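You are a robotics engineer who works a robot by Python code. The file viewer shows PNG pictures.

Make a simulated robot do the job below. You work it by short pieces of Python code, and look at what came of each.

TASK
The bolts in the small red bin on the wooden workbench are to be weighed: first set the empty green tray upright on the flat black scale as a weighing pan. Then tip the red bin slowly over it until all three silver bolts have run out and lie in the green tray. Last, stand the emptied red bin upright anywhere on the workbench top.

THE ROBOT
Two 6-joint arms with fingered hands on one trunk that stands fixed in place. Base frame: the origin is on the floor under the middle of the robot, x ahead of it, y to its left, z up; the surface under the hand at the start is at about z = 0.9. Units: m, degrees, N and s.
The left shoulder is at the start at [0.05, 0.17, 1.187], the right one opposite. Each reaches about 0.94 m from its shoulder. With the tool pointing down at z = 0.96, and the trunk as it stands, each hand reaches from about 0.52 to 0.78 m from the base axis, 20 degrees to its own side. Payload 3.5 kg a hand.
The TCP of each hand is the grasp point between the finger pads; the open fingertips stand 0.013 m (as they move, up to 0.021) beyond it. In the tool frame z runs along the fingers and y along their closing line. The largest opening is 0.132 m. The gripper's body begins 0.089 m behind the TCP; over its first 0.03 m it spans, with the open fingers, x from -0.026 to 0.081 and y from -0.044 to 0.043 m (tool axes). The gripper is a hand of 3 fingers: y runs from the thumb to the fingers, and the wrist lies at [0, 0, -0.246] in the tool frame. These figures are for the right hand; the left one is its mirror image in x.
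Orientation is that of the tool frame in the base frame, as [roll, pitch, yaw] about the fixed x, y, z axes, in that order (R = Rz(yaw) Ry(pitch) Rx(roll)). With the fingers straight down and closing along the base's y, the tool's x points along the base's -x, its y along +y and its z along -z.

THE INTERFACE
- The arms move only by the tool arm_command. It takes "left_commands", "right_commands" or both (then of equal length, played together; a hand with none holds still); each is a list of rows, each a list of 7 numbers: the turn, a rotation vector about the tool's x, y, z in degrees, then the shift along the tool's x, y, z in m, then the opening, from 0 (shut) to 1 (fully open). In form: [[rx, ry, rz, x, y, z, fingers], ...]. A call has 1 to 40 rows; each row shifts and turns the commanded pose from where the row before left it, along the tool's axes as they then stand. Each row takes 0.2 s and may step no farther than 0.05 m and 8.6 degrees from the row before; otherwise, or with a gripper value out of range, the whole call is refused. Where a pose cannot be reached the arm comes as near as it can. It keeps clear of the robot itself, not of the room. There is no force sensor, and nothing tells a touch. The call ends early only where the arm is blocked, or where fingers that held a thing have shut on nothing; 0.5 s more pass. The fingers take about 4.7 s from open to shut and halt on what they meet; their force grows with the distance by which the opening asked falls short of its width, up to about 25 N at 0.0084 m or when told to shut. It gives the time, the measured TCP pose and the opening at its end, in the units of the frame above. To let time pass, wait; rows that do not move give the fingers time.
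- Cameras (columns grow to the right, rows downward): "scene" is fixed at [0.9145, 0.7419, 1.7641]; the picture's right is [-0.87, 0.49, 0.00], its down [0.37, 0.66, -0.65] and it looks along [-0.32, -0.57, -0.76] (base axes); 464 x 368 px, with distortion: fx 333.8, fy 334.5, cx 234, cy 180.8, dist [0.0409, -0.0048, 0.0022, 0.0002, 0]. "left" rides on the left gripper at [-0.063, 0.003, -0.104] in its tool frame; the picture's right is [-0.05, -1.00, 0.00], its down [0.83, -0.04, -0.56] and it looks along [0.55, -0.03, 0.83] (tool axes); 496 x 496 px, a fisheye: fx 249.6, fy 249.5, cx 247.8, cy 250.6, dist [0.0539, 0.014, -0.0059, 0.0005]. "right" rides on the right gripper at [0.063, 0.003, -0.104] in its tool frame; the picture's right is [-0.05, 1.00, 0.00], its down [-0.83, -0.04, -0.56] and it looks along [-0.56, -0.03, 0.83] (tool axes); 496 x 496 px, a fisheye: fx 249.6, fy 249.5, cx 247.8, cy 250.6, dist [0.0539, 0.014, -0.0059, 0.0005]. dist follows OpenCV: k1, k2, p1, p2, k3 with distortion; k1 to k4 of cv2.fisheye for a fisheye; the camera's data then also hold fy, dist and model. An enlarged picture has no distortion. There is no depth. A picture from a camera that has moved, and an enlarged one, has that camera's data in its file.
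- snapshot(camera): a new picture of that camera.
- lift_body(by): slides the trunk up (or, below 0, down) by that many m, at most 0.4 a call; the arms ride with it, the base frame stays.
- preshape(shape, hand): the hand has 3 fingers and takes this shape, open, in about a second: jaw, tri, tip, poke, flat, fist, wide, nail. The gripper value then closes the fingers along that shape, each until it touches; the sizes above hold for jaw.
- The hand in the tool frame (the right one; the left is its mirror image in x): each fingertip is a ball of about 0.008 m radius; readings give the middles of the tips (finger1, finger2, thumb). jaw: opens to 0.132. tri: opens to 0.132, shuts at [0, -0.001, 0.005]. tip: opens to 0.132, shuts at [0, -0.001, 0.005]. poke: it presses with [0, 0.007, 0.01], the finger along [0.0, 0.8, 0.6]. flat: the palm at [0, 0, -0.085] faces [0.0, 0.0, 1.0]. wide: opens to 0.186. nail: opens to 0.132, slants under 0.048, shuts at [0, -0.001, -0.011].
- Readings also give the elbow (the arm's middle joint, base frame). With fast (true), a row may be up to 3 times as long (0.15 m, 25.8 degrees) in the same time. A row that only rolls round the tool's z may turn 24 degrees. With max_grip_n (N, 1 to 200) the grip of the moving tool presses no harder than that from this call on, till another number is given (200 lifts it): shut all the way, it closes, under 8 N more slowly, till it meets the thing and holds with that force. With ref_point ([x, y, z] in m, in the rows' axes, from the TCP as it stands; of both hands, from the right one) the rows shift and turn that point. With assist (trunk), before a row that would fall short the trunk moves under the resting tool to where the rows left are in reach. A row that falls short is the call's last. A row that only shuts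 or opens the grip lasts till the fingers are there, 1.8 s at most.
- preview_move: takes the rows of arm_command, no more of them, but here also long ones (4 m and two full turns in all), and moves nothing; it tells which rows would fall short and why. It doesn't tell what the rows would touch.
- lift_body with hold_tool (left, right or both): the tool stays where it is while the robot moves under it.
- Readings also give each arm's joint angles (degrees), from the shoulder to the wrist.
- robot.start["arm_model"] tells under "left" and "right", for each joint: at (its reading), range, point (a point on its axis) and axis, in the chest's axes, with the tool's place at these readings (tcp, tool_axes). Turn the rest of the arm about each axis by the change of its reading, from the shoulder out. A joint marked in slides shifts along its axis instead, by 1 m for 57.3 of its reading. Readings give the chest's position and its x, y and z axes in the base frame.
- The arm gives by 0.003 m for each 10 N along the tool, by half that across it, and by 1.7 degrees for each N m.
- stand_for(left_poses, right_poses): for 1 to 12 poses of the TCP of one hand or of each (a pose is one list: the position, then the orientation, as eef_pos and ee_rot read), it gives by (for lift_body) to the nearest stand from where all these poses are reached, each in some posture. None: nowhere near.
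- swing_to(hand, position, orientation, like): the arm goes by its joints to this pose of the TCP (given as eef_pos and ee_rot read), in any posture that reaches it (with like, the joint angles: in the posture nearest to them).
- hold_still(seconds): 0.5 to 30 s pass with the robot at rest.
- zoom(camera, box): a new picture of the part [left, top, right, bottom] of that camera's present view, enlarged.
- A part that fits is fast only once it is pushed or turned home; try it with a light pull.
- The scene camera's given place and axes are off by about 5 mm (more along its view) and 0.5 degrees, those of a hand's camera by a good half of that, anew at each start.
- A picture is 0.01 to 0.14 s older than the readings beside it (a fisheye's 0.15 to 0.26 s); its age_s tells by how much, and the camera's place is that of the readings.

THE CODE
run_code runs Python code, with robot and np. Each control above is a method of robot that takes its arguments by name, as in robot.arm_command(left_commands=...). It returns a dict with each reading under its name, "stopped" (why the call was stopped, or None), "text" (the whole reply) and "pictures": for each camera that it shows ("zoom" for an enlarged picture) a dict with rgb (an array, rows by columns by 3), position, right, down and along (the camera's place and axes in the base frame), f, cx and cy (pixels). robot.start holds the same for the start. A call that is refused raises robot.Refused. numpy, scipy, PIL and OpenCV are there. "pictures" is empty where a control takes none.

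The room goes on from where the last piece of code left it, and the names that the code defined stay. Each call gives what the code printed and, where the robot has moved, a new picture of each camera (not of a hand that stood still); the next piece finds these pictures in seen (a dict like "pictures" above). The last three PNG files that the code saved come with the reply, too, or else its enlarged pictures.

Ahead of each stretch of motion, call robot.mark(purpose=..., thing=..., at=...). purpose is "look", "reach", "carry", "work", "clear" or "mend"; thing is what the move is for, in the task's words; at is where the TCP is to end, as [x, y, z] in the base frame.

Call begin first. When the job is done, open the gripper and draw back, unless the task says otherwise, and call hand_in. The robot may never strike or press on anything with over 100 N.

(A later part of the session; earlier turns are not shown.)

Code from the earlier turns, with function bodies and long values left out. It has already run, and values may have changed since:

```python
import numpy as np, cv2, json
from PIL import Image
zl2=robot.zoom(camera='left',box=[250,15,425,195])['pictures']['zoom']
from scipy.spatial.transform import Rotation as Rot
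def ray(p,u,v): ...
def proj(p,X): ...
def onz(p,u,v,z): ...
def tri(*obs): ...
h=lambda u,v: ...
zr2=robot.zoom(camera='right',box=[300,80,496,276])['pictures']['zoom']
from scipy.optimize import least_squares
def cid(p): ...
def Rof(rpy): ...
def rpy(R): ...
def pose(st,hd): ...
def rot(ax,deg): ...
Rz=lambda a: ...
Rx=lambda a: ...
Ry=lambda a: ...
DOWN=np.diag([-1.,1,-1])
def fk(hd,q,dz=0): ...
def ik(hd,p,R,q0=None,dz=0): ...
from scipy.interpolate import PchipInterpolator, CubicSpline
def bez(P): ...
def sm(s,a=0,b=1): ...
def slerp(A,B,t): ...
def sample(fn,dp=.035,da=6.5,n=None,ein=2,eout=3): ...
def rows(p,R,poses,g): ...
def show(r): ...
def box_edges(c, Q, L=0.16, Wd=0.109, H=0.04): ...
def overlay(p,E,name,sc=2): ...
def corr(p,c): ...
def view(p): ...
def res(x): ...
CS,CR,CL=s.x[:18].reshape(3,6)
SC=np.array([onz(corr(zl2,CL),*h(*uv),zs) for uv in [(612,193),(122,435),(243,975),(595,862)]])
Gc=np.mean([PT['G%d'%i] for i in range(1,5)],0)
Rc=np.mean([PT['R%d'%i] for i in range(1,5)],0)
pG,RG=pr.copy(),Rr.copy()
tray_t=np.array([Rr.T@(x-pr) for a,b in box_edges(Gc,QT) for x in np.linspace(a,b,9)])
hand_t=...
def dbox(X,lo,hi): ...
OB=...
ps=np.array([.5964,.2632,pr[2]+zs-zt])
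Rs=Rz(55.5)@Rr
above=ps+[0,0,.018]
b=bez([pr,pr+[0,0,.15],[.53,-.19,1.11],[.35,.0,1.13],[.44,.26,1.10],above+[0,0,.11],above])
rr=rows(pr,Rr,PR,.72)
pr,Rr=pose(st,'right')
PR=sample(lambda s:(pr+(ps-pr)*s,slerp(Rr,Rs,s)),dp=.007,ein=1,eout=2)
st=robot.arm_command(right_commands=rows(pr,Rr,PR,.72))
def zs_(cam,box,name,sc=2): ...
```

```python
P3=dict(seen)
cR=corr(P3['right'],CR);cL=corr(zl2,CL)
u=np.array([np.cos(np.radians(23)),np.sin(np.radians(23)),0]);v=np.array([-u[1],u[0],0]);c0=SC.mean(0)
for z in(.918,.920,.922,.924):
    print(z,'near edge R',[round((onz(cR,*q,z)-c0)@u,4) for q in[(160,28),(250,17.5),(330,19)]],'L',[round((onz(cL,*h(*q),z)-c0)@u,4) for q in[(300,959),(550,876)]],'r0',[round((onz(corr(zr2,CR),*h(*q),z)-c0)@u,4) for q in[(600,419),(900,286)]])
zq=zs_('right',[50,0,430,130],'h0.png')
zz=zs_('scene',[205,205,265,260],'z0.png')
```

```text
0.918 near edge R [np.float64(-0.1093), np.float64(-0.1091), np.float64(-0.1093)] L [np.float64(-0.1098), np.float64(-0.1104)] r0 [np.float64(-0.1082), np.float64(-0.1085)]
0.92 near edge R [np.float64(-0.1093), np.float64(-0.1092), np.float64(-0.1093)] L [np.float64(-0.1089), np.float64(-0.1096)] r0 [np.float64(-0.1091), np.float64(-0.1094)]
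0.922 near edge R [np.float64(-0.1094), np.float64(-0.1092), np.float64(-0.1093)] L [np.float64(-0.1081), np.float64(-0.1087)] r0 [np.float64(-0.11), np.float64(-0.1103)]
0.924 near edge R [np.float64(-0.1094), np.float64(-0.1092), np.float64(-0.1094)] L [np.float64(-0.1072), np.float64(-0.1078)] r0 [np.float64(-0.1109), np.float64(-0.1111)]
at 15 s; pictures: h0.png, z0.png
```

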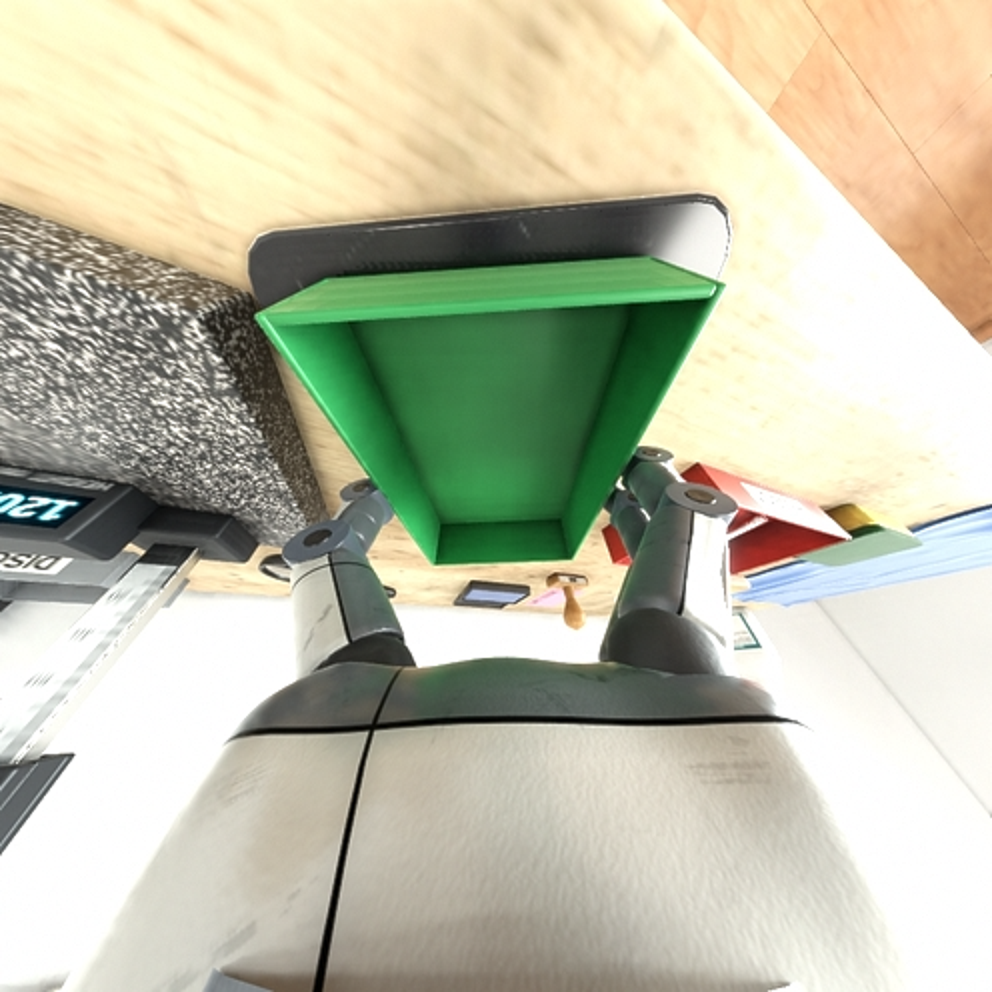

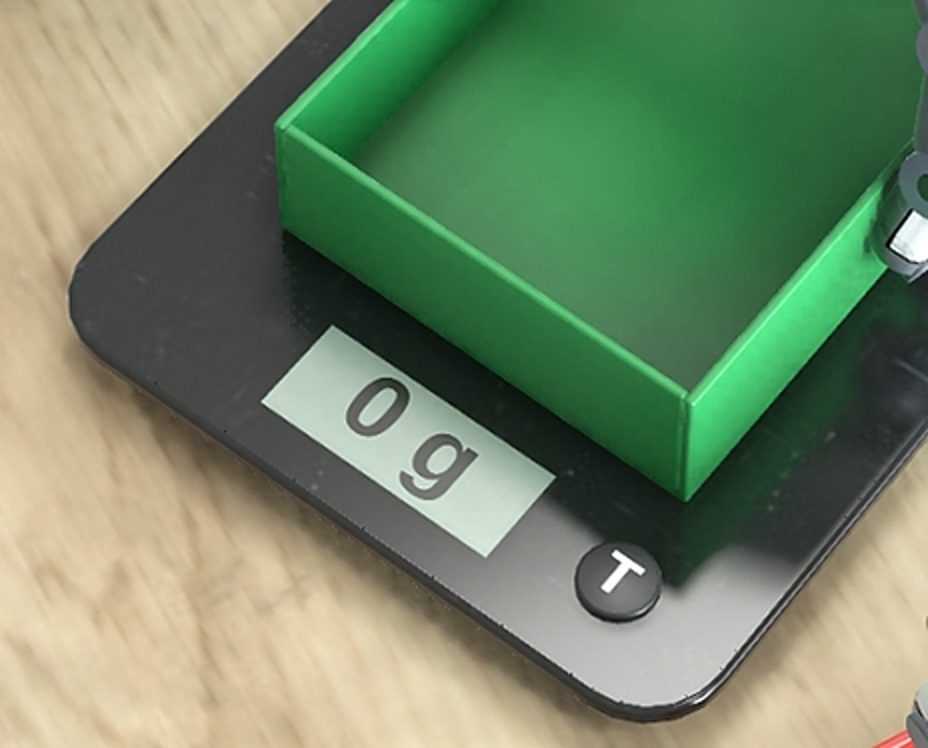

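```python
pr,Rr=pose(st,'right')
st=robot.arm_command(right_commands=rows(pr,Rr,[(pr+[0,0,-.0022],Rr)],.72));print(st['stopped'],st['right_eef_pos'],st['right_ee_rot'])
zz=zs_('scene',[205,205,265,260],'z0.png',1)
```

```text
None [0.5963, 0.2647, 0.9435] [179.8, 18.1, -157.0]
at 15 s; pictures: scene, z0.png
```

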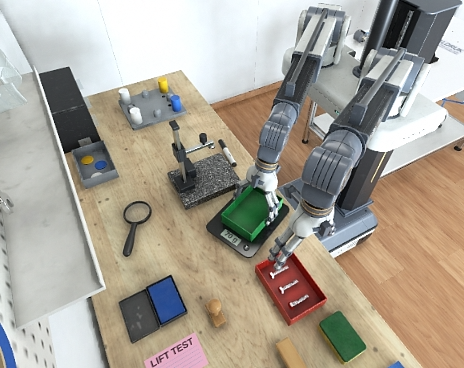

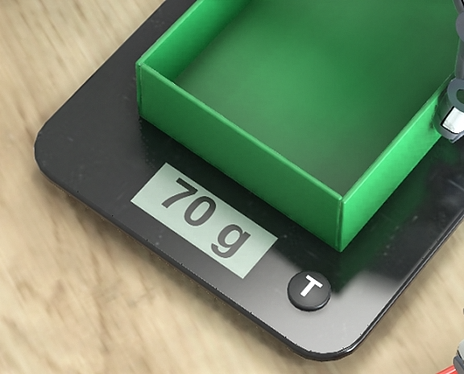

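```python
pr,Rr=pose(st,'right');pT,RT=pr.copy(),Rr.copy()
park=np.array([.525,-.09,1.13])
b=bez([pr,pr+[-.01,-.004,.11],[.49,.22,1.12],[.48,.06,1.13],park])
PR=sample(lambda s:(b(s),Rz(-15*sm(s,.3,1))@Rr),dp=.042,ein=1,eout=2)
print(min(dbox(p+hand_t@R.T,*OB['garm']) for p,R in PR))
rr=[[0,0,0,0,0,0,1]]+rows(pr,Rr,PR,1)
pv=robot.preview_move(right_commands=rr)['text'];print(pv)
if pv.startswith('every row'):
    robot.mark(purpose='clear',thing='green tray',at=park.tolist())
    st=robot.arm_command(right_commands=rr);show(st)
    zT=zs_('scene',[195,170,305,265],'z0.png')
```

```text
0.04708435760956686
every row is in reach
right fingertips at the last pose, as now bent (base frame): [[0.505, -0.032, 1.122], [0.528, -0.029, 1.128], [0.533, -0.151, 1.126]]
None
time: 19.8
left_eef_pos: [0.6128, 0.4945, 1.1029]
left_ee_rot: [-180.0, 0.0, 90.3]
left_gripper_width: 0.1318
left_shape: jaw
left_fingertips: [[-0.0126, 0.0741, 0.0047], [0.0112, 0.0736, 0.0048], [-0.0002, -0.0753, 0.0044]]
left_joint angles: [30.0, 104.1, 0.0, 14.3, 0.0, -104.2, -29.7]
left_elbow: [0.5286, 0.4457, 1.3232]
right_eef_pos: [0.5241, -0.0888, 1.1301]
right_ee_rot: [180.0, 18.2, -171.9]
right_gripper_width: 0.1319
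right_shape: jaw
right_fingertips: [[0.0112, 0.0739, 0.0046], [-0.0121, 0.0741, 0.0046], [0.0009, -0.0756, 0.004]]
right_joint angles: [-9.9, 113.8, 0.0, 1.2, -0.4, -95.6, -88.4]
right_elbow: [0.3534, -0.1178, 1.326]
right joints allow a turn about the tool's z of: [260.0, -80.0]
trunk travel left (down, up): [-0.672, 0.038]
chest position: [0.001, 0.0007, 1.1869]
chest axes: [[1.0, 0.0, -0.0009], [0.0, 1.0, -0.0005], [0.0009, 0.0005, 1.0]]
at 20 s; pictures: scene, right, z0.png
```

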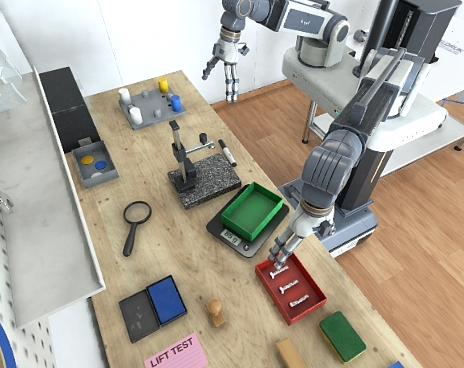

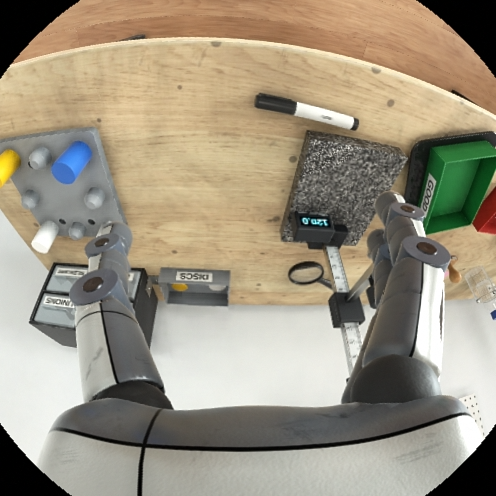

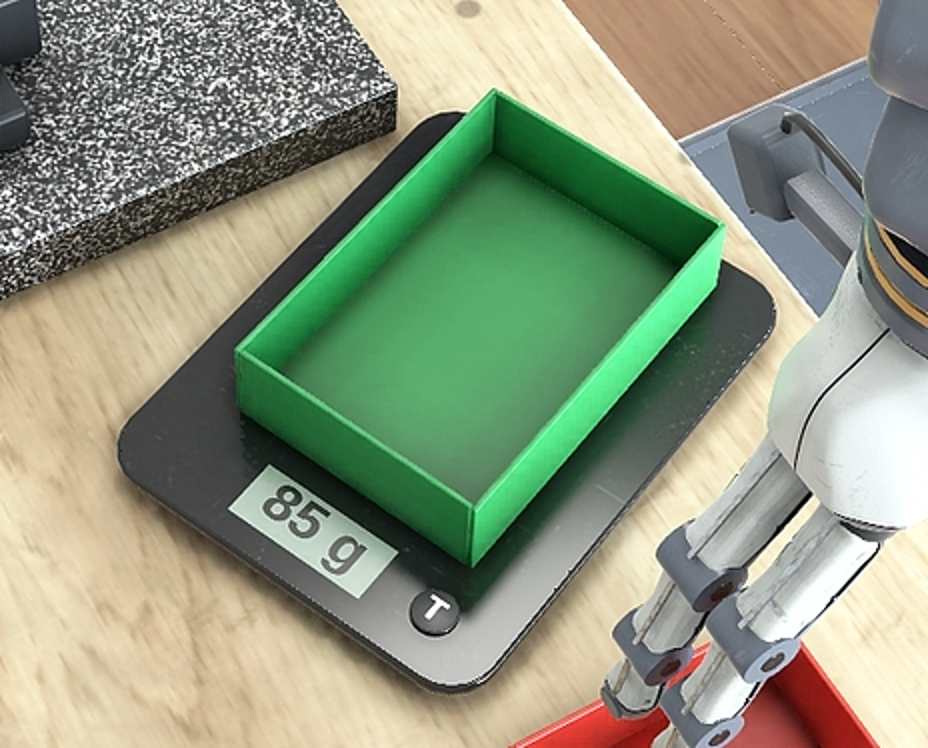

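```python
zs=0.9205;zTr=zs+.0394
TC=np.array([onz(corr(zT,CS),*h(*q),zTr) for q in[(494,88),(727,223),(473,510),(234,350)]]);Tc=TC.mean(0);print(TC,Tc,pT+RT@RG.T@(Gc-pG))
for i in range(4):
    d=TC[(i+1)%4]-TC[i];print(np.linalg.norm(d),np.degrees(np.arctan2(d[1],d[0])))
Tc=np.r_[(Tc[:2]+(pT+RT@RG.T@(Gc-pG))[:2])/2,zTr]
QS=Rz(23)
def dtraywalls(X):
    Y=(X-Tc)@QS
    return min(dbox(Y,lo,hi) for lo,hi in[([-.08,-.0545,-.04],[.08,-.052,0]),([-.08,.052,-.04],[.08,.0545,0]),([-.08,-.0545,-.04],[-.077,.0545,0]),([.077,-.0545,-.04],[.08,.0545,0])])
camL=np.array([[x,y,z] for x in(-.055,-.068,-.082) for y in(-.018,0,.018) for z in(-.089,-.107,-.125)])
bodyL=np.array([[x,y,z] for x in(-.045,0,.045) for y in(-.045,0,.045) for z in(-.12,-.15,-.2)]+[[x,y,z] for x in(-.055,0,.055) for y in(-.055,0,.055) for z in(-.22,-.25,-.295)])
finL=np.array([[x,y,z] for x in(-.022,0,.022) for y in(-.072,.072) for z in(.013,-.02,-.05,-.085)])
pb=np.r_[Rc[:2],.929]
for a in(35,38,40):
    Rb=Rx(a)@Rz(-90)@DOWN;X=pb+camL@Rb.T
    print(a,dtraywalls(X),X[:,2].min(),dtraywalls(pb+bodyL@Rb.T))
A0=37;Rb=Rx(A0)@Rz(-90)@DOWN
pl,Rl=pose(st,'left')
b=bez([pl,[pb[0],pb[1],1.05],[pb[0],pb[1],1.0],pb])
PL=sample(lambda s:(b(s),slerp(Rl,Rb,sm(s,-.01,.85))),dp=.022,da=5.5,ein=1,eout=3)
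for p,R in PL:print(p,rpy(R),round(dtraywalls(p+camL@R.T),3))
rl=rows(pl,Rl,PL,1)+[[0,0,0,0,0,0,.7]]
print(robot.preview_move(left_commands=rl)['text'])
```

```text
[[0.5439 0.1827 0.9599]
 [0.5011 0.2822 0.9599]
 [0.6488 0.3432 0.9599]
 [0.6907 0.2437 0.9599]] [0.5961 0.2629 0.9599] [0.5959 0.2649 0.9596]
0.10832740391777237 113.27477844371559
0.15977282351126146 22.464235485141245
0.10799562497649416 -67.13961604214926
0.15898742072098868 -157.4191742213752
35 0.02616587505403294 0.9548712641609346 0.06637372694490683
38 0.020782299407242164 0.9486487160942944 0.06034452852452043
40 0.015940791213714882 0.9444693714432929 0.05642529104269309
[0.6151 0.4951 1.0929] [179.998   -0.7641  90.294 ] 0.231
[0.6188 0.496  1.073 ] [179.9885  -5.043   90.261 ] 0.204
[0.621  0.4966 1.0575] [179.9802 -10.2027  90.2217] 0.179
[0.6224 0.4969 1.044 ] [179.9754 -15.3623  90.1824] 0.156
[0.6235 0.4972 1.0308] [179.9742 -20.5219  90.1424] 0.133
[0.6243 0.4974 1.017 ] [179.977  -25.6816  90.1009] 0.109
[0.625  0.4976 1.0009] [179.9843 -30.8412  90.057 ] 0.084
[0.6254 0.4977 0.9806] [179.9949 -35.3303  90.0161] 0.057
[0.6256 0.4977 0.96  ] [180.     -36.9995  90.    ] 0.04
[0.6256 0.4977 0.9445] [180. -37.  90.] 0.031
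[0.6256 0.4977 0.9342] [180. -37.  90.] 0.025
[0.6256 0.4977 0.929 ] [180. -37.  90.] 0.023
every row is in reach
left fingertips at the last pose, as now bent (base frame): [[0.7, 0.492, 0.917], [0.7, 0.511, 0.932], [0.551, 0.501, 0.925]]
at 20 s; pictures: scene
```

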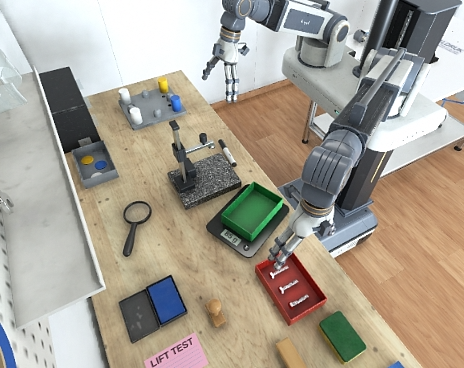

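```python
pb=np.r_[Rc[0],Rc[1]-.002,.930]
b=bez([pl,[pb[0],pb[1],1.05],[pb[0],pb[1],1.0],pb])
PL=sample(lambda s:(b(s),slerp(Rl,Rb,sm(s,-.01,.85))),dp=.022,da=5.5,ein=1,eout=3)
robot.mark(purpose='reach',thing='red bin',at=pb.tolist())
st=robot.arm_command(left_commands=rows(pl,Rl,PL,1));show(st);print(pb)
overlay(corr(st['pictures']['left'],CL) if 'left' in st['pictures'] else corr(robot.snapshot(camera='left')['pictures']['left'],CL),box_edges(Rc,Rz(90),.1586,.1084,.0394),'o2.png')
```

```text
None
time: 22.5
left_eef_pos: [0.6252, 0.496, 0.9284]
left_ee_rot: [-180.0, -36.9, 89.7]
left_gripper_width: 0.1318
left_shape: jaw
left_fingertips: [[-0.0126, 0.0741, 0.0047], [0.0112, 0.0736, 0.0048], [-0.0002, -0.0753, 0.0044]]
left_joint angles: [17.2, 84.2, 0.0, 10.5, -36.5, -74.9, -10.6]
left_elbow: [0.5273, 0.3174, 1.1346]
right_eef_pos: [0.5236, -0.0887, 1.1298]
right_ee_rot: [180.0, 18.2, -171.9]
right_gripper_width: 0.1319
right_shape: jaw
right_fingertips: [[0.0112, 0.0739, 0.0046], [-0.0121, 0.0741, 0.0046], [0.0009, -0.0756, 0.004]]
right_joint angles: [-9.9, 113.8, 0.0, 1.2, -0.4, -95.6, -88.4]
right_elbow: [0.3567, -0.1183, 1.3238]
left joints allow a turn about the tool's z of: [160.0, -180.0]
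trunk travel left (down, up): [-0.672, 0.038]
chest position: [0.001, 0.0005, 1.1868]
chest axes: [[1.0, 0.0, -0.0009], [0.0, 1.0, -0.0003], [0.0009, 0.0003, 1.0]]
[0.6256 0.4957 0.93  ]
at 23 s; pictures: scene, left, o2.png
```

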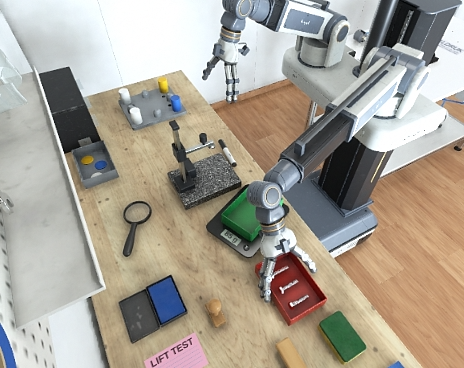

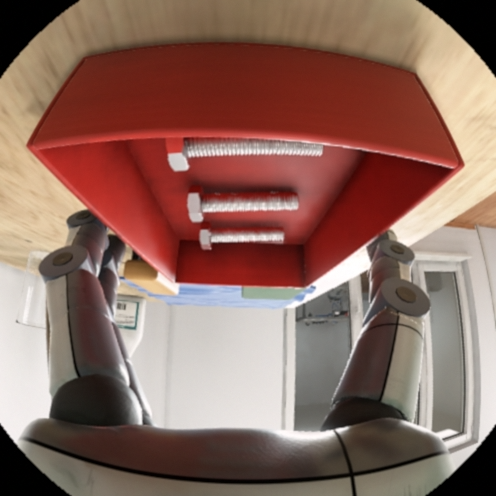

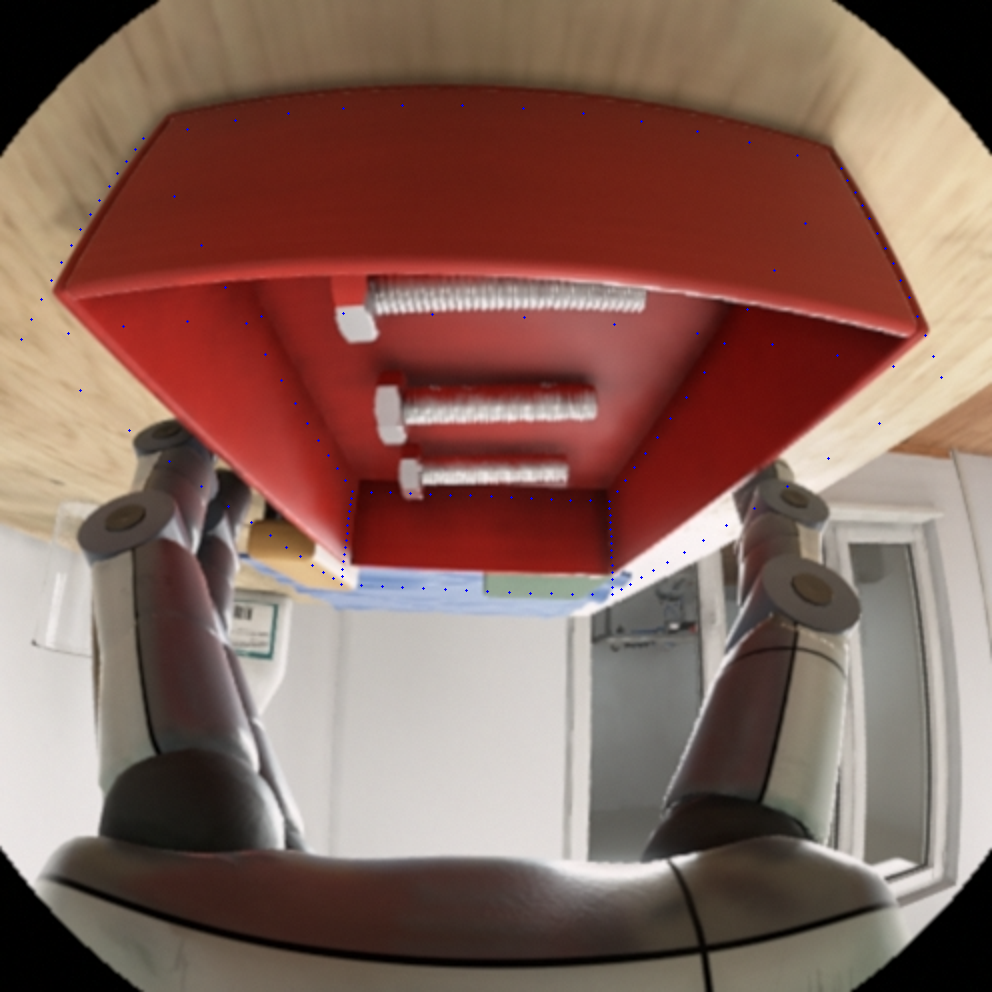

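```python
P4=dict(seen)
def fitbox(pic,obs,c0,Q0,L=.1586,Wd=.1084,H=.0394,freeH=False):
    def f(x):
        Q=Rot.from_rotvec(x[3:6]).as_matrix()@Q0;Hh=H+x[6]
        X=[c0+x[:3]+Q@np.array([a*Wd/2,b*L/2,-c*Hh]) for (a,b,c),uv in obs]
        return np.r_[(proj(pic,X)-np.array([uv for _,uv in obs])).ravel(),x[6]*(10 if freeH else 1e6)]
    r=least_squares(f,np.zeros(7),x_scale=.001);return c0+r.x[:3],Rot.from_rotvec(r.x[3:6]).as_matrix()@Q0,H+r.x[6],r.fun
obs=[((1,-1,0),h(53,291)),((-1,-1,0),h(930,328)),((1,1,0),h(351,566)),((-1,1,0),h(612,575)),((1,-1,1),h(168,115)),((-1,-1,1),h(833,148))]
for fh in(False,True):
    c,Q,H,f=fitbox(corr(P4['left'],CL),obs,Rc,np.eye(3),freeH=fh);print(c,rpy(Q),H,f)
zz=zs_('scene',[240,215,340,325],'z0.png')
pl,Rl=pose(st,'left')
E=box_edges(Rc,Rz(90),.1586,.1084,.0394)+[(pl+Rl@np.array(t),pl+Rl@(np.array(t)+[0,0,.008])) for t in st['left_fingertips']]
overlay(corr(zz,CS),E,'z0.png')
```

```text
[0.6239 0.4978 0.9358] [-0.0877 -0.237  -0.0181] 0.03939999542943128 [ 0.3791  0.5585 -0.2007  0.8789 -2.0836  0.1805  1.9618  0.2796  0.4833 -0.8215 -0.5903 -1.2552 -0.0046]
[0.6239 0.4978 0.9357] [-0.0998 -0.2477 -0.0253] 0.03863522607854053 [ 0.5358 -0.0108 -0.2866  0.3036 -2.0819 -0.0423  1.9604  0.0372 -0.3307  0.013   0.1399 -0.3489 -0.0076]
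at 23 s; pictures: z0.png
```

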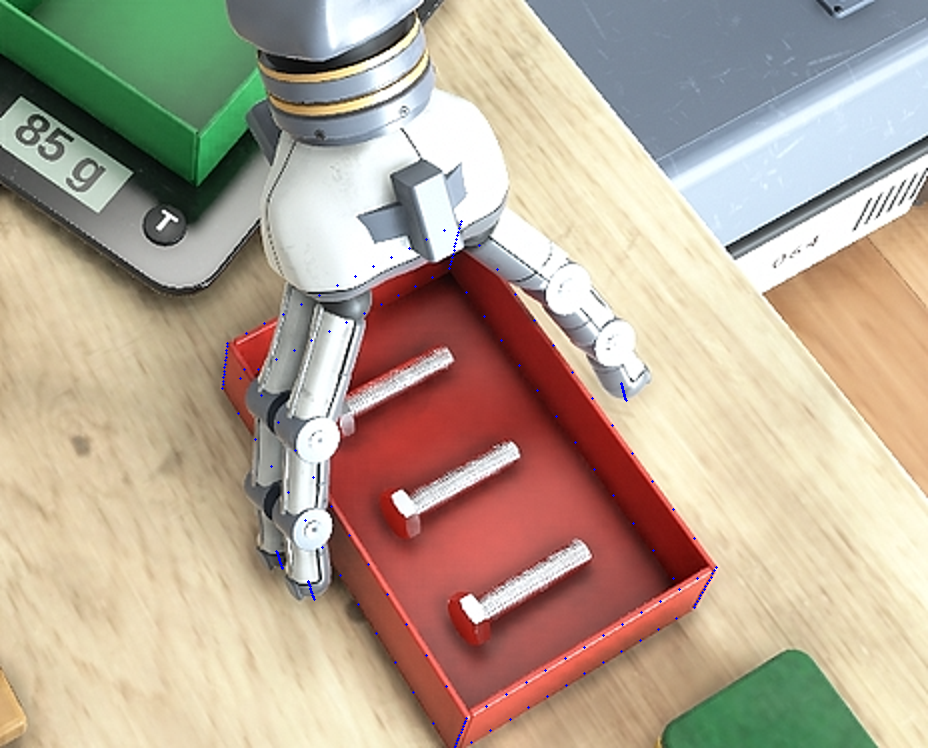

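```python
pb=pl+[-.001,0,-.006]
robot.mark(purpose='reach',thing='red bin',at=pb.tolist())
st=robot.arm_command(left_commands=rows(pl,Rl,[(pl+(pb-pl)*.6,Rl),(pb,Rl)],1)+[[0,0,0,0,0,0,.7]],max_grip_n=22);show(st);print(pb)
```

```text
None
time: 24.5
left_eef_pos: [0.6238, 0.4967, 0.9233]
left_ee_rot: [-179.8, -36.9, 89.6]
left_gripper_width: 0.1128
left_shape: jaw
left_fingertips: [[-0.0123, 0.0652, 0.007], [0.0122, 0.0609, 0.0045], [0.0009, -0.0591, 0.0049]]
left_joint angles: [17.3, 83.8, 0.0, 10.5, -36.5, -74.6, -10.5]
left_elbow: [0.5293, 0.3216, 1.1338]
right_eef_pos: [0.524, -0.088, 1.1295]
right_ee_rot: [180.0, 18.2, -171.9]
right_gripper_width: 0.1319
right_shape: jaw
right_fingertips: [[0.0112, 0.0739, 0.0046], [-0.0121, 0.0741, 0.0046], [0.0009, -0.0756, 0.004]]
right_joint angles: [-9.9, 113.8, 0.0, 1.2, -0.4, -95.6, -88.4]
right_elbow: [0.3567, -0.1183, 1.3238]
left joints allow a turn about the tool's z of: [160.0, -180.0]
trunk travel left (down, up): [-0.672, 0.038]
chest position: [0.0009, 0.0005, 1.1868]
chest axes: [[1.0, 0.0, -0.0008], [0.0, 1.0, -0.0003], [0.0008, 0.0003, 1.0]]
[0.6242 0.496  0.9224]
at 25 s; pictures: scene, left
```

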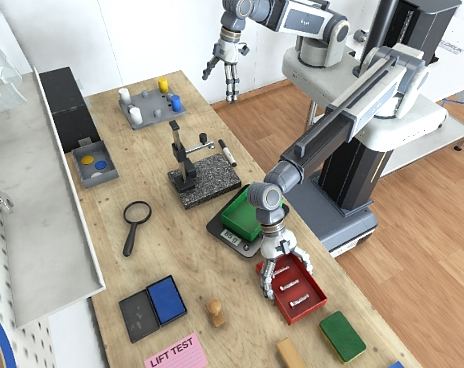

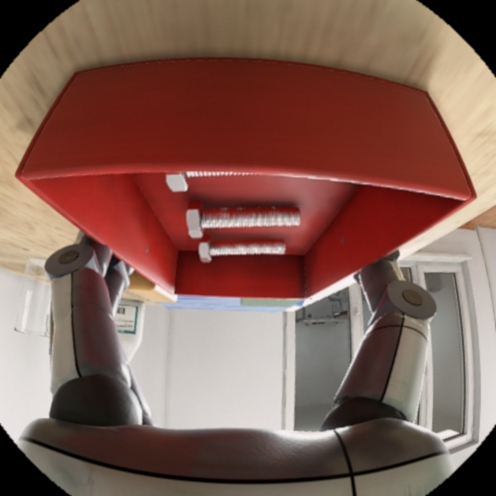

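```python
P5=dict(seen)
pl,Rl=pose(st,'left');pB,RB=pl.copy(),Rl.copy()
u=QS[:,0];v=QS[:,1]
p0=np.r_[(Tc+v*.022)[:2],1.03]
robot.mark(purpose='carry',thing='red bin',at=p0.tolist())
PL=sample(lambda s:(pl+np.array([0,0,.045])*s,Rl),dp=.015,ein=2,eout=1)
st=robot.arm_command(left_commands=rows(pl,Rl,PL,.7));show(st)
```

```text
None
time: 25.9
left_eef_pos: [0.6259, 0.4954, 0.9683]
left_ee_rot: [180.0, -36.9, 89.7]
left_gripper_width: 0.1125
left_shape: jaw
left_fingertips: [[-0.0123, 0.0652, 0.007], [0.0122, 0.0609, 0.0045], [-0.0004, -0.0616, 0.0048]]
left_joint angles: [17.1, 88.1, 0.0, 10.3, -35.9, -78.1, -13.0]
left_elbow: [0.5292, 0.3173, 1.171]
right_eef_pos: [0.5243, -0.0879, 1.1295]
right_ee_rot: [180.0, 18.2, -171.9]
right_gripper_width: 0.1319
right_shape: jaw
right_fingertips: [[0.0112, 0.0739, 0.0046], [-0.0121, 0.0741, 0.0046], [0.0009, -0.0756, 0.004]]
right_joint angles: [-9.9, 113.8, 0.0, 1.2, -0.4, -95.6, -88.4]
right_elbow: [0.3567, -0.1183, 1.3238]
left joints allow a turn about the tool's z of: [160.0, -180.0]
trunk travel left (down, up): [-0.672, 0.038]
chest position: [0.0011, 0.0006, 1.1868]
chest axes: [[1.0, 0.0, -0.001], [0.0, 1.0, -0.0004], [0.001, 0.0004, 1.0]]
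at 26 s; pictures: scene, left
```

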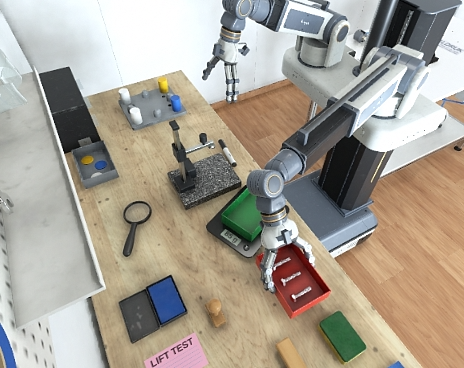

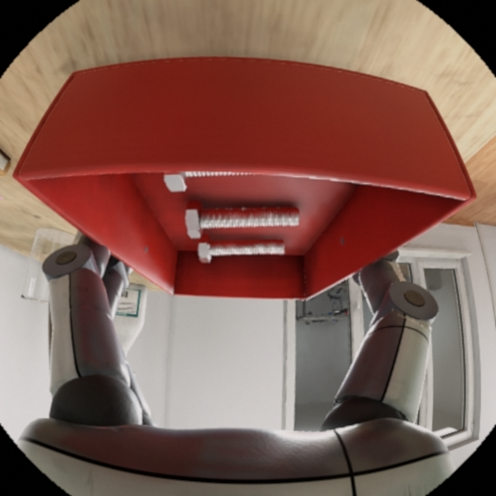

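```python
P6=dict(seen)
cB=np.array([.6239,.4978,.9358])
bin_t=np.array([RB.T@(x-pB) for a,b in box_edges(cB,Rz(90)) for x in np.linspace(a,b,33)])
lip_t=RB.T@(cB+[0,.079,0]-pB)
ths=[0,30,60,75,90,110,125,135]
fw=PchipInterpolator(ths,[.024,-.008,-.022,-.018,-.009,.010,.026,.038])
fz=PchipInterpolator(ths,[1.02,1.040,1.050,1.047,1.039,1.033,1.027,1.024])
fy=PchipInterpolator(ths,[8,17,23,23,23,23,23,23])
def pour(th):
    return np.r_[(Tc+v*fw(th))[:2],fz(th)],Rz(float(fy(th)))@Rx(-th)@RB
pl,Rl=pose(st,'left');p0,R0=pour(0)
b=bez([pl,pl+[0,0,.05],[.615,.43,1.022],p0])
PC=sample(lambda s:(b(s),slerp(Rl,R0,sm(s,.3,1))),dp=.028,ein=2,eout=3)
def rep(PP):
    q=st['left_joint angles']
    for p,R in PP:
        Hd=p+np.vstack([camL,bodyL,finL])@R.T;B=p+bin_t@R.T;q=ik('left',p,R,q)
        print(p,'lip',(p+R@lip_t-Tc)@QS,'bin-tray %.3f hand-tray %.3f gauge %.3f minz %.3f'%(dtraywalls(B),dtraywalls(Hd),min(dbox(np.vstack([Hd,B]),*OB[k]) for k in OB),Hd[:,2].min()),np.round(q))
rep(PC);print();rep([pour(t) for t in range(0,136,10)])
```

```text
[0.6258 0.4946 0.9776] lip [0.1489 0.2744 0.0302] bin-tray 0.070 hand-tray 0.050 gauge 0.180 minz 0.954 [ 17.  89.   0.  10. -36. -79. -13.]
[0.6244 0.4866 0.9941] lip [0.1445 0.2676 0.0467] bin-tray 0.063 hand-tray 0.061 gauge 0.173 minz 0.970 [ 16.  90.  -0.  10. -36. -80. -14.]
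[0.6203 0.4634 1.0086] lip [0.1311 0.2481 0.0612] bin-tray 0.045 hand-tray 0.071 gauge 0.152 minz 0.985 [ 14.  92.   0.  10. -36. -83. -12.]
[0.6154 0.4367 1.0151] lip [0.114  0.2263 0.0677] bin-tray 0.031 hand-tray 0.077 gauge 0.129 minz 0.991 [ 12.  92.  -0.   9. -36. -86.  -9.]
[0.6104 0.4094 1.0182] lip [0.0963 0.204  0.0708] bin-tray 0.031 hand-tray 0.077 gauge 0.106 minz 0.995 [  9.  93.  -0.   9. -37. -89.  -6.]
[0.6052 0.382  1.0197] lip [0.0787 0.1815 0.0723] bin-tray 0.032 hand-tray 0.057 gauge 0.084 minz 0.996 [  6.  93.   0.   9. -37. -92.  -3.]
[0.6    0.3546 1.0203] lip [0.0616 0.1588 0.0729] bin-tray 0.033 hand-tray 0.044 gauge 0.064 minz 0.997 [  4.  93.  -0.   9. -37. -94.   0.]
[0.5947 0.3271 1.0204] lip [0.0449 0.1359 0.073 ] bin-tray 0.033 hand-tray 0.038 gauge 0.049 minz 0.997 [  1.  93.   0.   8. -37. -96.   3.]
[0.5907 0.3066 1.0202] lip [0.0327 0.1187 0.0728] bin-tray 0.033 hand-tray 0.037 gauge 0.043 minz 0.996 [ -1.  93.   0.   8. -37. -98.   5.]
[0.588  0.2929 1.0201] lip [0.0248 0.1071 0.0727] bin-tray 0.033 hand-tray 0.037 gauge 0.038 minz 0.996 [ -3.  93.  -0.   8. -37. -99.   6.]
[0.5866 0.286  1.02  ] lip [0.0208 0.1013 0.0726] bin-tray 0.033 hand-tray 0.037 gauge 0.038 minz 0.996 [ -3.  93.   0.   8. -37. -99.   7.]

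[0.5866 0.286  1.02  ] lip [0.0208 0.1013 0.0726] bin-tray 0.033 hand-tray 0.037 gauge 0.038 minz 0.996 [ -3.  93.   0.   8. -37. -99.   7.]
[0.5917 0.2741 1.0279] lip [0.0165 0.0904 0.0664] bin-tray 0.030 hand-tray 0.047 gauge 0.055 minz 1.006 [  -1.   96.    0.    8.  -27. -101.    8.]
[0.596  0.2641 1.0347] lip [0.012  0.0788 0.0591] bin-tray 0.022 hand-tray 0.056 gauge 0.063 minz 1.016 [   2.   98.    0.    9.  -17. -101.    9.]
[0.5991 0.2566 1.04  ] lip [0.008  0.0672 0.0509] bin-tray 0.016 hand-tray 0.065 gauge 0.075 minz 1.024 [   6.  100.   -0.    8.   -7. -101.   10.]
[0.6017 0.2506 1.0446] lip [0.0042 0.0548 0.0428] bin-tray 0.022 hand-tray 0.071 gauge 0.078 minz 1.030 [  10.  100.    0.    8.    3. -100.   10.]
[0.6038 0.2457 1.0484] lip [0.0012 0.0412 0.0352] bin-tray 0.024 hand-tray 0.071 gauge 0.078 minz 1.031 [ 13. 100.   0.   8.  13. -98.  10.]
[0.6046 0.2437 1.05  ] lip [0.0001 0.0289 0.027 ] bin-tray 0.023 hand-tray 0.069 gauge 0.083 minz 1.029 [ 17.  99.   0.   7.  23. -96.   9.]
[0.6038 0.2456 1.0484] lip [0.0001 0.0193 0.0175] bin-tray 0.023 hand-tray 0.066 gauge 0.086 minz 1.025 [ 22.  97.  -0.   7.  33. -95.   5.]
[0.6021 0.2495 1.0447] lip [0.0001 0.0106 0.0081] bin-tray 0.022 hand-tray 0.060 gauge 0.076 minz 1.020 [ 26.  94.   0.   7.  43. -95.   0.]
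[0.5995 0.2556 1.039 ] lip [ 0.0001  0.0035 -0.001 ] bin-tray 0.015 hand-tray 0.054 gauge 0.068 minz 1.013 [ 29.  90.   0.   7.  53. -95.  -4.]
[0.5961 0.2637 1.0359] lip [ 0.0001 -0.0018 -0.0051] bin-tray 0.011 hand-tray 0.050 gauge 0.065 minz 1.010 [ 33.  86.   0.   7.  62. -97.  -9.]
[0.5921 0.2731 1.033 ] lip [ 0.0001 -0.0056 -0.0064] bin-tray 0.011 hand-tray 0.048 gauge 0.065 minz 1.008 [ 35.  81.   0.   8.  71. -99. -12.]
[0.588  0.2827 1.0289] lip [ 0.0001 -0.0088 -0.0066] bin-tray 0.015 hand-tray 0.046 gauge 0.068 minz 0.998 [  37.   77.   -0.    9.   80. -102.  -15.]
[0.5836 0.2932 1.0254] lip [ 0.0001 -0.0101 -0.0039] bin-tray 0.022 hand-tray 0.042 gauge 0.075 minz 0.954 [  39.   72.    0.    9.   88. -106.  -18.]
at 26 s; pictures: none, as the robot has not moved
```

```python
PP=sample(lambda s:pour(75*s),dp=.02,da=3,ein=1,eout=2)
r1=rows(pl,Rl,PC,.7);r2=rows(p0,R0,PP,.7)
pv=robot.preview_move(left_commands=(r1+r2)[:40])['text'];print(len(r1),len(r2),pv)
if pv.startswith('every row'):
    robot.mark(purpose='carry',thing='red bin',at=p0.tolist())
    st=robot.arm_command(left_commands=r1);print(st['stopped'],st['left_eef_pos'],st['left_ee_rot'],st['left_gripper_width'])
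    if not st['stopped']:
        pl,Rl=pose(st,'left')
        robot.mark(purpose='work',thing='red bin',at=pour(120)[0].tolist())
        st=robot.arm_command(left_commands=rows(pl,Rl,PP,.7));show(st);print(pour(75)[0],rpy(pour(75)[1]))
    zz=zs_('scene',[195,150,325,265],'z0.png')
```

```text
11 28 every row is in reach
left fingertips at the last pose, as now bent (base frame): [[0.668, 0.261, 1.049], [0.656, 0.278, 1.036], [0.547, 0.222, 1.043]]
None [0.5855, 0.2881, 1.0213] [-180.0, -36.9, 97.9] 0.1125
None
time: 35.3
left_eef_pos: [0.6028, 0.247, 1.0459]
left_ee_rot: [-179.9, 37.8, 112.8]
left_gripper_width: 0.1113
left_shape: jaw
left_fingertips: [[-0.0119, 0.0641, 0.0063], [0.0118, 0.0615, 0.0062], [-0.0002, -0.0596, 0.0044]]
left_joint angles: [23.6, 95.8, 0.0, 7.0, 38.0, -95.2, 2.8]
left_elbow: [0.4543, 0.3478, 1.233]
right_eef_pos: [0.5242, -0.088, 1.1295]
right_ee_rot: [180.0, 18.2, -171.9]
right_gripper_width: 0.1319
right_shape: jaw
right_fingertips: [[0.0112, 0.0739, 0.0046], [-0.0121, 0.0741, 0.0046], [0.0009, -0.0756, 0.004]]
right_joint angles: [-9.9, 113.8, 0.0, 1.2, -0.4, -95.6, -88.4]
right_elbow: [0.3567, -0.1183, 1.3238]
left joints allow a turn about the tool's z of: [170.0, -170.0]
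trunk travel left (down, up): [-0.672, 0.038]
chest position: [0.001, 0.0005, 1.1868]
chest axes: [[1.0, 0.0, -0.001], [0.0, 1.0, -0.0004], [0.001, 0.0004, 1.0]]
[0.603  0.2473 1.047 ] [179.709   38.0986 112.5935]
at 35 s; pictures: scene, left, z0.png
```

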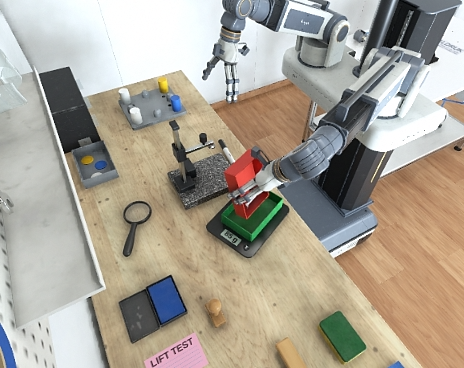

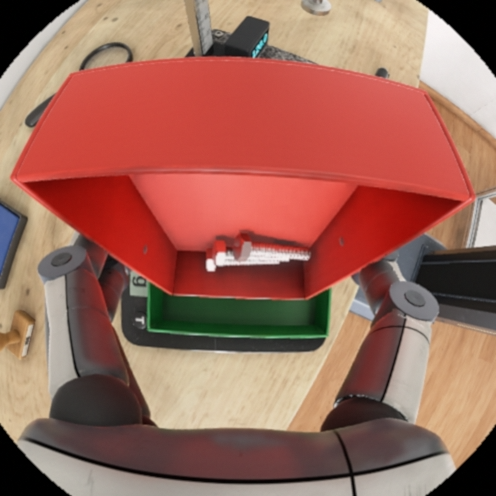

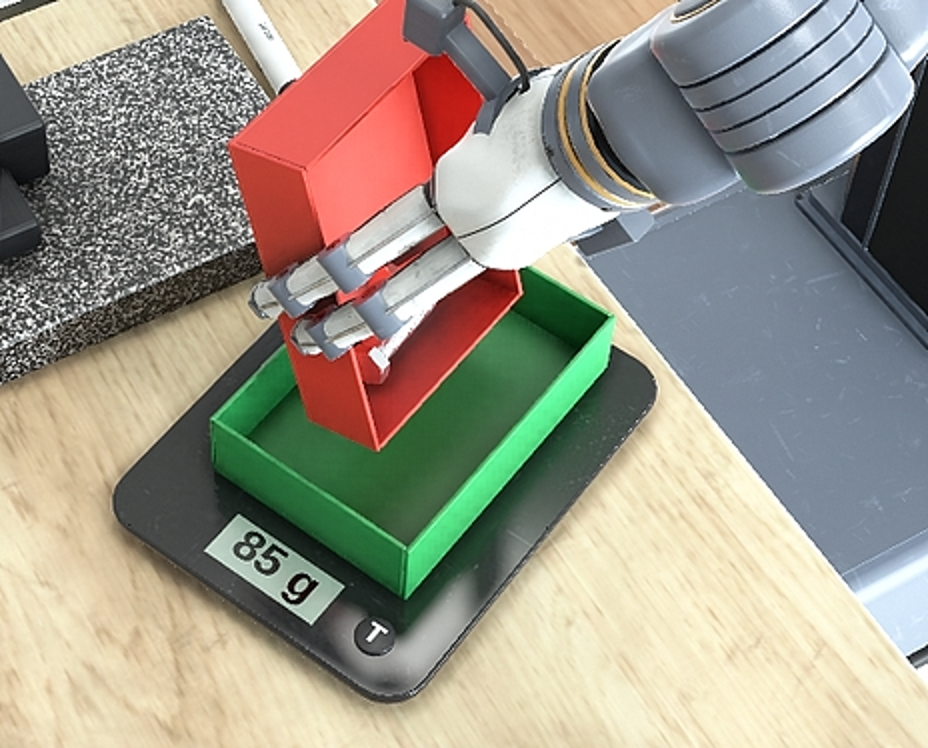

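```python
P7=dict(seen);cl=corr(P7['left'],CL);cs=corr(zz,CS)
for a,b_ in[((378,449),(172,295.5)),((523,293),(307,300)),((407,548),(147,333)),((615,315),(329,337))]:
    X,e=tri((cs,*h(*a)),(cl,*b_));print((X-Tc)@QS,e)
pl,Rl=pose(st,'left');print((pl+Rl@lip_t-Tc)@QS)
```

```text
[0.053  0.0187 0.0144] [0.0014, 0.0014]
[-0.0529  0.0197  0.0167] [0.0002, 0.0002]
[0.0784 0.0538 0.0027] [0.0017, 0.0017]
[-0.0787  0.0542  0.0017] [0.0002, 0.0002]
[-0.0006  0.015   0.012 ]
at 35 s; pictures: none, as the robot has not moved
```

```python
PP=sample(lambda s:pour(75+45*s),dp=.02,da=2,ein=1,eout=2)
r2=rows(pl,Rl,PP,.7)
pv=robot.preview_move(left_commands=r2)['text'];print(len(r2),pv)
if pv.startswith('every row'):
    robot.mark(purpose='work',thing='red bin',at=pour(120)[0].tolist())
    st=robot.arm_command(left_commands=r2);show(st);print(pour(120)[0],rpy(pour(120)[1]))
    zz=zs_('scene',[195,150,325,265],'z0.png')
```

```text
25 every row is in reach
left fingertips at the last pose, as now bent (base frame): [[0.652, 0.3, 1.04], [0.647, 0.302, 1.017], [0.536, 0.254, 1.027]]
None
time: 40.7
left_eef_pos: [0.5893, 0.2832, 1.0284]
left_ee_rot: [176.3, 83.0, 109.5]
left_gripper_width: 0.1113
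left_shape: jaw
left_fingertips: [[-0.0119, 0.0641, 0.0063], [0.0118, 0.0615, 0.0062], [-0.0002, -0.0596, 0.0044]]
left_joint angles: [37.3, 77.1, 0.0, 8.5, 79.8, -102.1, -15.4]
left_elbow: [0.4136, 0.4448, 1.082]
right_eef_pos: [0.524, -0.0879, 1.1296]
right_ee_rot: [180.0, 18.2, -171.9]
right_gripper_width: 0.1319
right_shape: jaw
right_fingertips: [[0.0112, 0.0739, 0.0046], [-0.0121, 0.0741, 0.0046], [0.0009, -0.0756, 0.004]]
right_joint angles: [-9.9, 113.8, 0.0, 1.2, -0.4, -95.6, -88.4]
right_elbow: [0.3567, -0.1183, 1.3238]
left joints allow a turn about the tool's z of: [150.0, -180.0]
trunk travel left (down, up): [-0.672, 0.038]
chest position: [0.0009, 0.0007, 1.1869]
chest axes: [[1.0, 0.0, -0.0008], [0.0, 1.0, -0.0005], [0.0008, 0.0005, 1.0]]
[0.588  0.2827 1.0289] [177.3187  83.092  110.3396]
at 41 s; pictures: scene, left, z0.png
```

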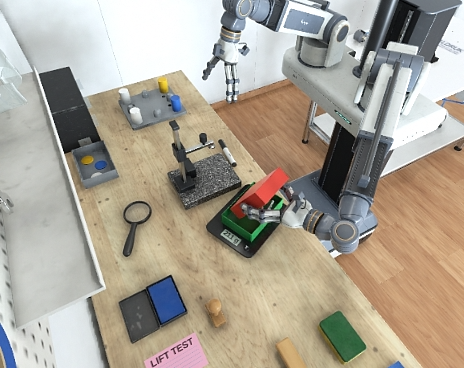

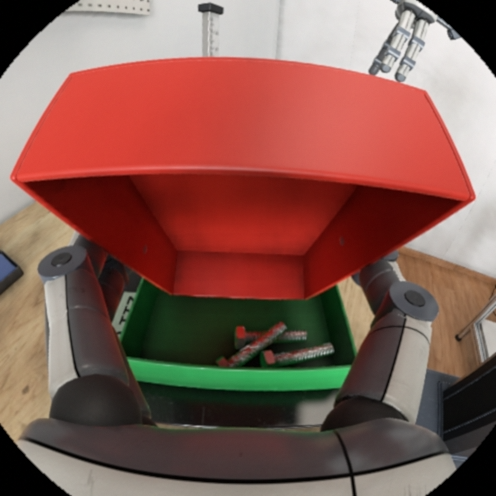

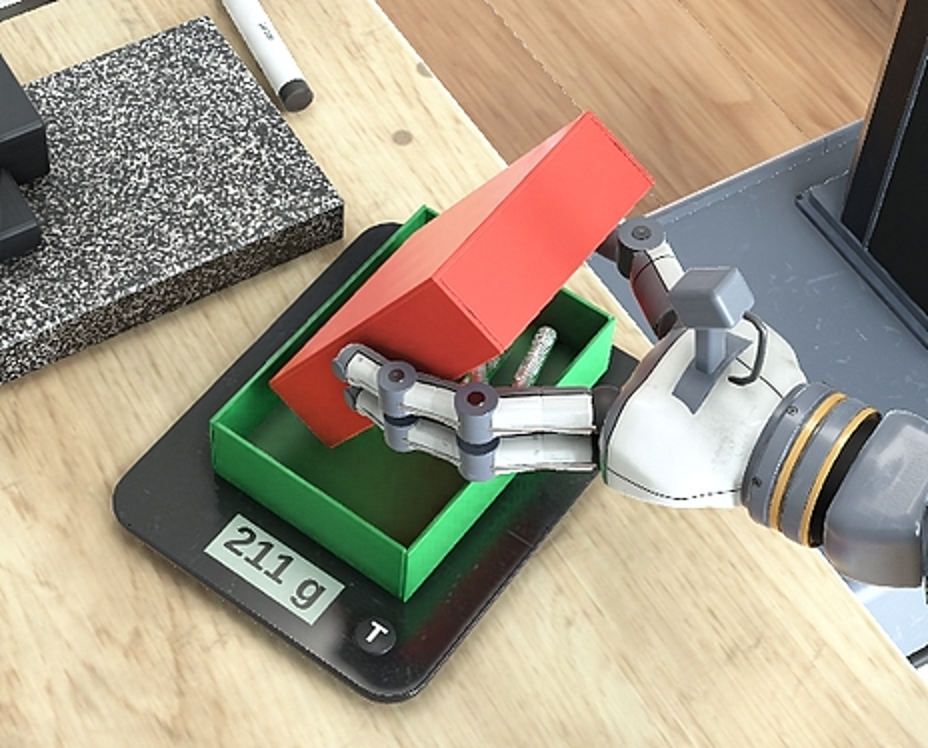

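```python
pl,Rl=pose(st,'left')
pe=pB+[0,.004,0];ab=pe+[0,0,.008]
b=bez([pl,pl+[0,-.005,.04],[.60,.30,1.085],[.62,.46,1.06],[pe[0],pe[1],1.02],ab])
def back(s):
    t=sm(s,-.25,.8);t=(t-sm(0,-.25,.8))/(1-sm(0,-.25,.8))
    return b(s),Rz(23*(1-sm(s,.25,.85)))@Rx(-120*(1-t))@RB
PB=sample(back,dp=.026,da=7,ein=2,eout=3);rep(PB)
r3=rows(pl,Rl,PB,.7);print(len(r3),robot.preview_move(left_commands=r3)['text'])
```

```text
[0.5893 0.2829 1.0315] lip [ 0.0014 -0.0061 -0.0052] bin-tray 0.016 hand-tray 0.048 gauge 0.070 minz 1.006 [  37.   78.    0.    8.   78. -102.  -15.]
[0.5895 0.2827 1.037 ] lip [ 0.0015  0.     -0.0015] bin-tray 0.020 hand-tray 0.053 gauge 0.074 minz 1.012 [  37.   81.    0.    8.   74. -101.  -13.]
[0.5901 0.2837 1.0439] lip [0.0024 0.0104 0.0036] bin-tray 0.020 hand-tray 0.059 gauge 0.082 minz 1.018 [  36.   84.   -0.    8.   68. -100.  -10.]
[0.5909 0.2861 1.0496] lip [0.0041 0.0221 0.0086] bin-tray 0.020 hand-tray 0.064 gauge 0.092 minz 1.024 [ 35.  88.  -0.   8.  61. -99.  -8.]
[0.592  0.2899 1.0542] lip [0.0066 0.0351 0.0138] bin-tray 0.020 hand-tray 0.069 gauge 0.103 minz 1.028 [ 33.  91.   0.   8.  55. -99.  -6.]
[0.5933 0.295  1.0578] lip [0.0097 0.049  0.0192] bin-tray 0.018 hand-tray 0.073 gauge 0.117 minz 1.032 [ 32.  93.  -0.   8.  48. -99.  -4.]
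[0.5947 0.3014 1.0607] lip [0.0135 0.0638 0.025 ] bin-tray 0.018 hand-tray 0.077 gauge 0.133 minz 1.036 [ 30.  96.  -0.   8.  41. -99.  -2.]
[0.5963 0.309  1.0628] lip [0.018  0.0792 0.0311] bin-tray 0.018 hand-tray 0.079 gauge 0.150 minz 1.039 [  28.   98.    0.    8.   35. -100.   -0.]
[0.5979 0.3179 1.0641] lip [0.0234 0.0951 0.0376] bin-tray 0.020 hand-tray 0.083 gauge 0.160 minz 1.042 [  26.  100.   -0.    9.   28. -100.    1.]
[0.5998 0.3278 1.0647] lip [0.0298 0.1112 0.0442] bin-tray 0.031 hand-tray 0.087 gauge 0.163 minz 1.045 [  25.  101.   -0.    9.   21. -101.    1.]
[0.6017 0.3389 1.0646] lip [0.0373 0.1275 0.051 ] bin-tray 0.048 hand-tray 0.093 gauge 0.169 minz 1.047 [  23.  101.   -0.   10.   14. -102.    0.]
[0.6037 0.351  1.0636] lip [0.0459 0.1437 0.0576] bin-tray 0.063 hand-tray 0.093 gauge 0.177 minz 1.048 [  21.  102.    0.   10.    7. -102.   -1.]
[0.6058 0.3642 1.0618] lip [0.0555 0.1598 0.064 ] bin-tray 0.075 hand-tray 0.091 gauge 0.187 minz 1.049 [  19.  102.    0.   10.   -0. -102.   -2.]
[0.6079 0.3785 1.0591] lip [0.0662 0.1756 0.0699] bin-tray 0.083 hand-tray 0.091 gauge 0.198 minz 1.044 [  18.  101.   -0.   11.   -7. -101.   -4.]
[0.6102 0.3939 1.0552] lip [0.0778 0.1913 0.0748] bin-tray 0.087 hand-tray 0.095 gauge 0.200 minz 1.037 [ 16. 100.   0.  11. -14. -99.  -6.]
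[0.6126 0.4107 1.0498] lip [0.0904 0.2069 0.0784] bin-tray 0.084 hand-tray 0.101 gauge 0.203 minz 1.030 [ 15.  99.  -0.  11. -20. -97.  -8.]
[0.6151 0.4293 1.0421] lip [0.1041 0.2228 0.0797] bin-tray 0.070 hand-tray 0.107 gauge 0.189 minz 1.021 [ 15.  97.  -0.  10. -26. -93. -10.]
[0.6179 0.4506 1.0303] lip [0.1192 0.2398 0.0765] bin-tray 0.056 hand-tray 0.102 gauge 0.169 minz 1.007 [ 14.  95.  -0.  10. -32. -89. -12.]
[0.6204 0.4707 1.0141] lip [0.1328 0.2554 0.0658] bin-tray 0.054 hand-tray 0.078 gauge 0.163 minz 0.990 [ 15.  92.   0.  10. -35. -84. -13.]
[0.6223 0.4865 0.9938] lip [0.1424 0.2684 0.0464] bin-tray 0.063 hand-tray 0.061 gauge 0.173 minz 0.970 [ 16.  90.  -0.  10. -36. -81. -14.]
[0.6234 0.4963 0.9699] lip [0.1474 0.277  0.0225] bin-tray 0.072 hand-tray 0.046 gauge 0.182 minz 0.946 [ 17.  88.   0.  10. -36. -78. -13.]
[0.6237 0.4998 0.9507] lip [0.149  0.28   0.0033] bin-tray 0.076 hand-tray 0.037 gauge 0.185 minz 0.927 [ 18.  86.   0.  10. -36. -76. -12.]
[0.6238 0.5006 0.9378] lip [ 0.1494  0.2807 -0.0096] bin-tray 0.076 hand-tray 0.030 gauge 0.186 minz 0.914 [ 18.  85.   0.  11. -36. -75. -12.]
[0.6238 0.5007 0.9313] lip [ 0.1495  0.2808 -0.0161] bin-tray 0.076 hand-tray 0.027 gauge 0.186 minz 0.907 [ 18.  84.   0.  11. -36. -75. -11.]
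24 every row is in reach
left fingertips at the last pose, as now bent (base frame): [[0.689, 0.493, 0.919], [0.685, 0.512, 0.934], [0.564, 0.503, 0.927]]
at 41 s; pictures: scene
```

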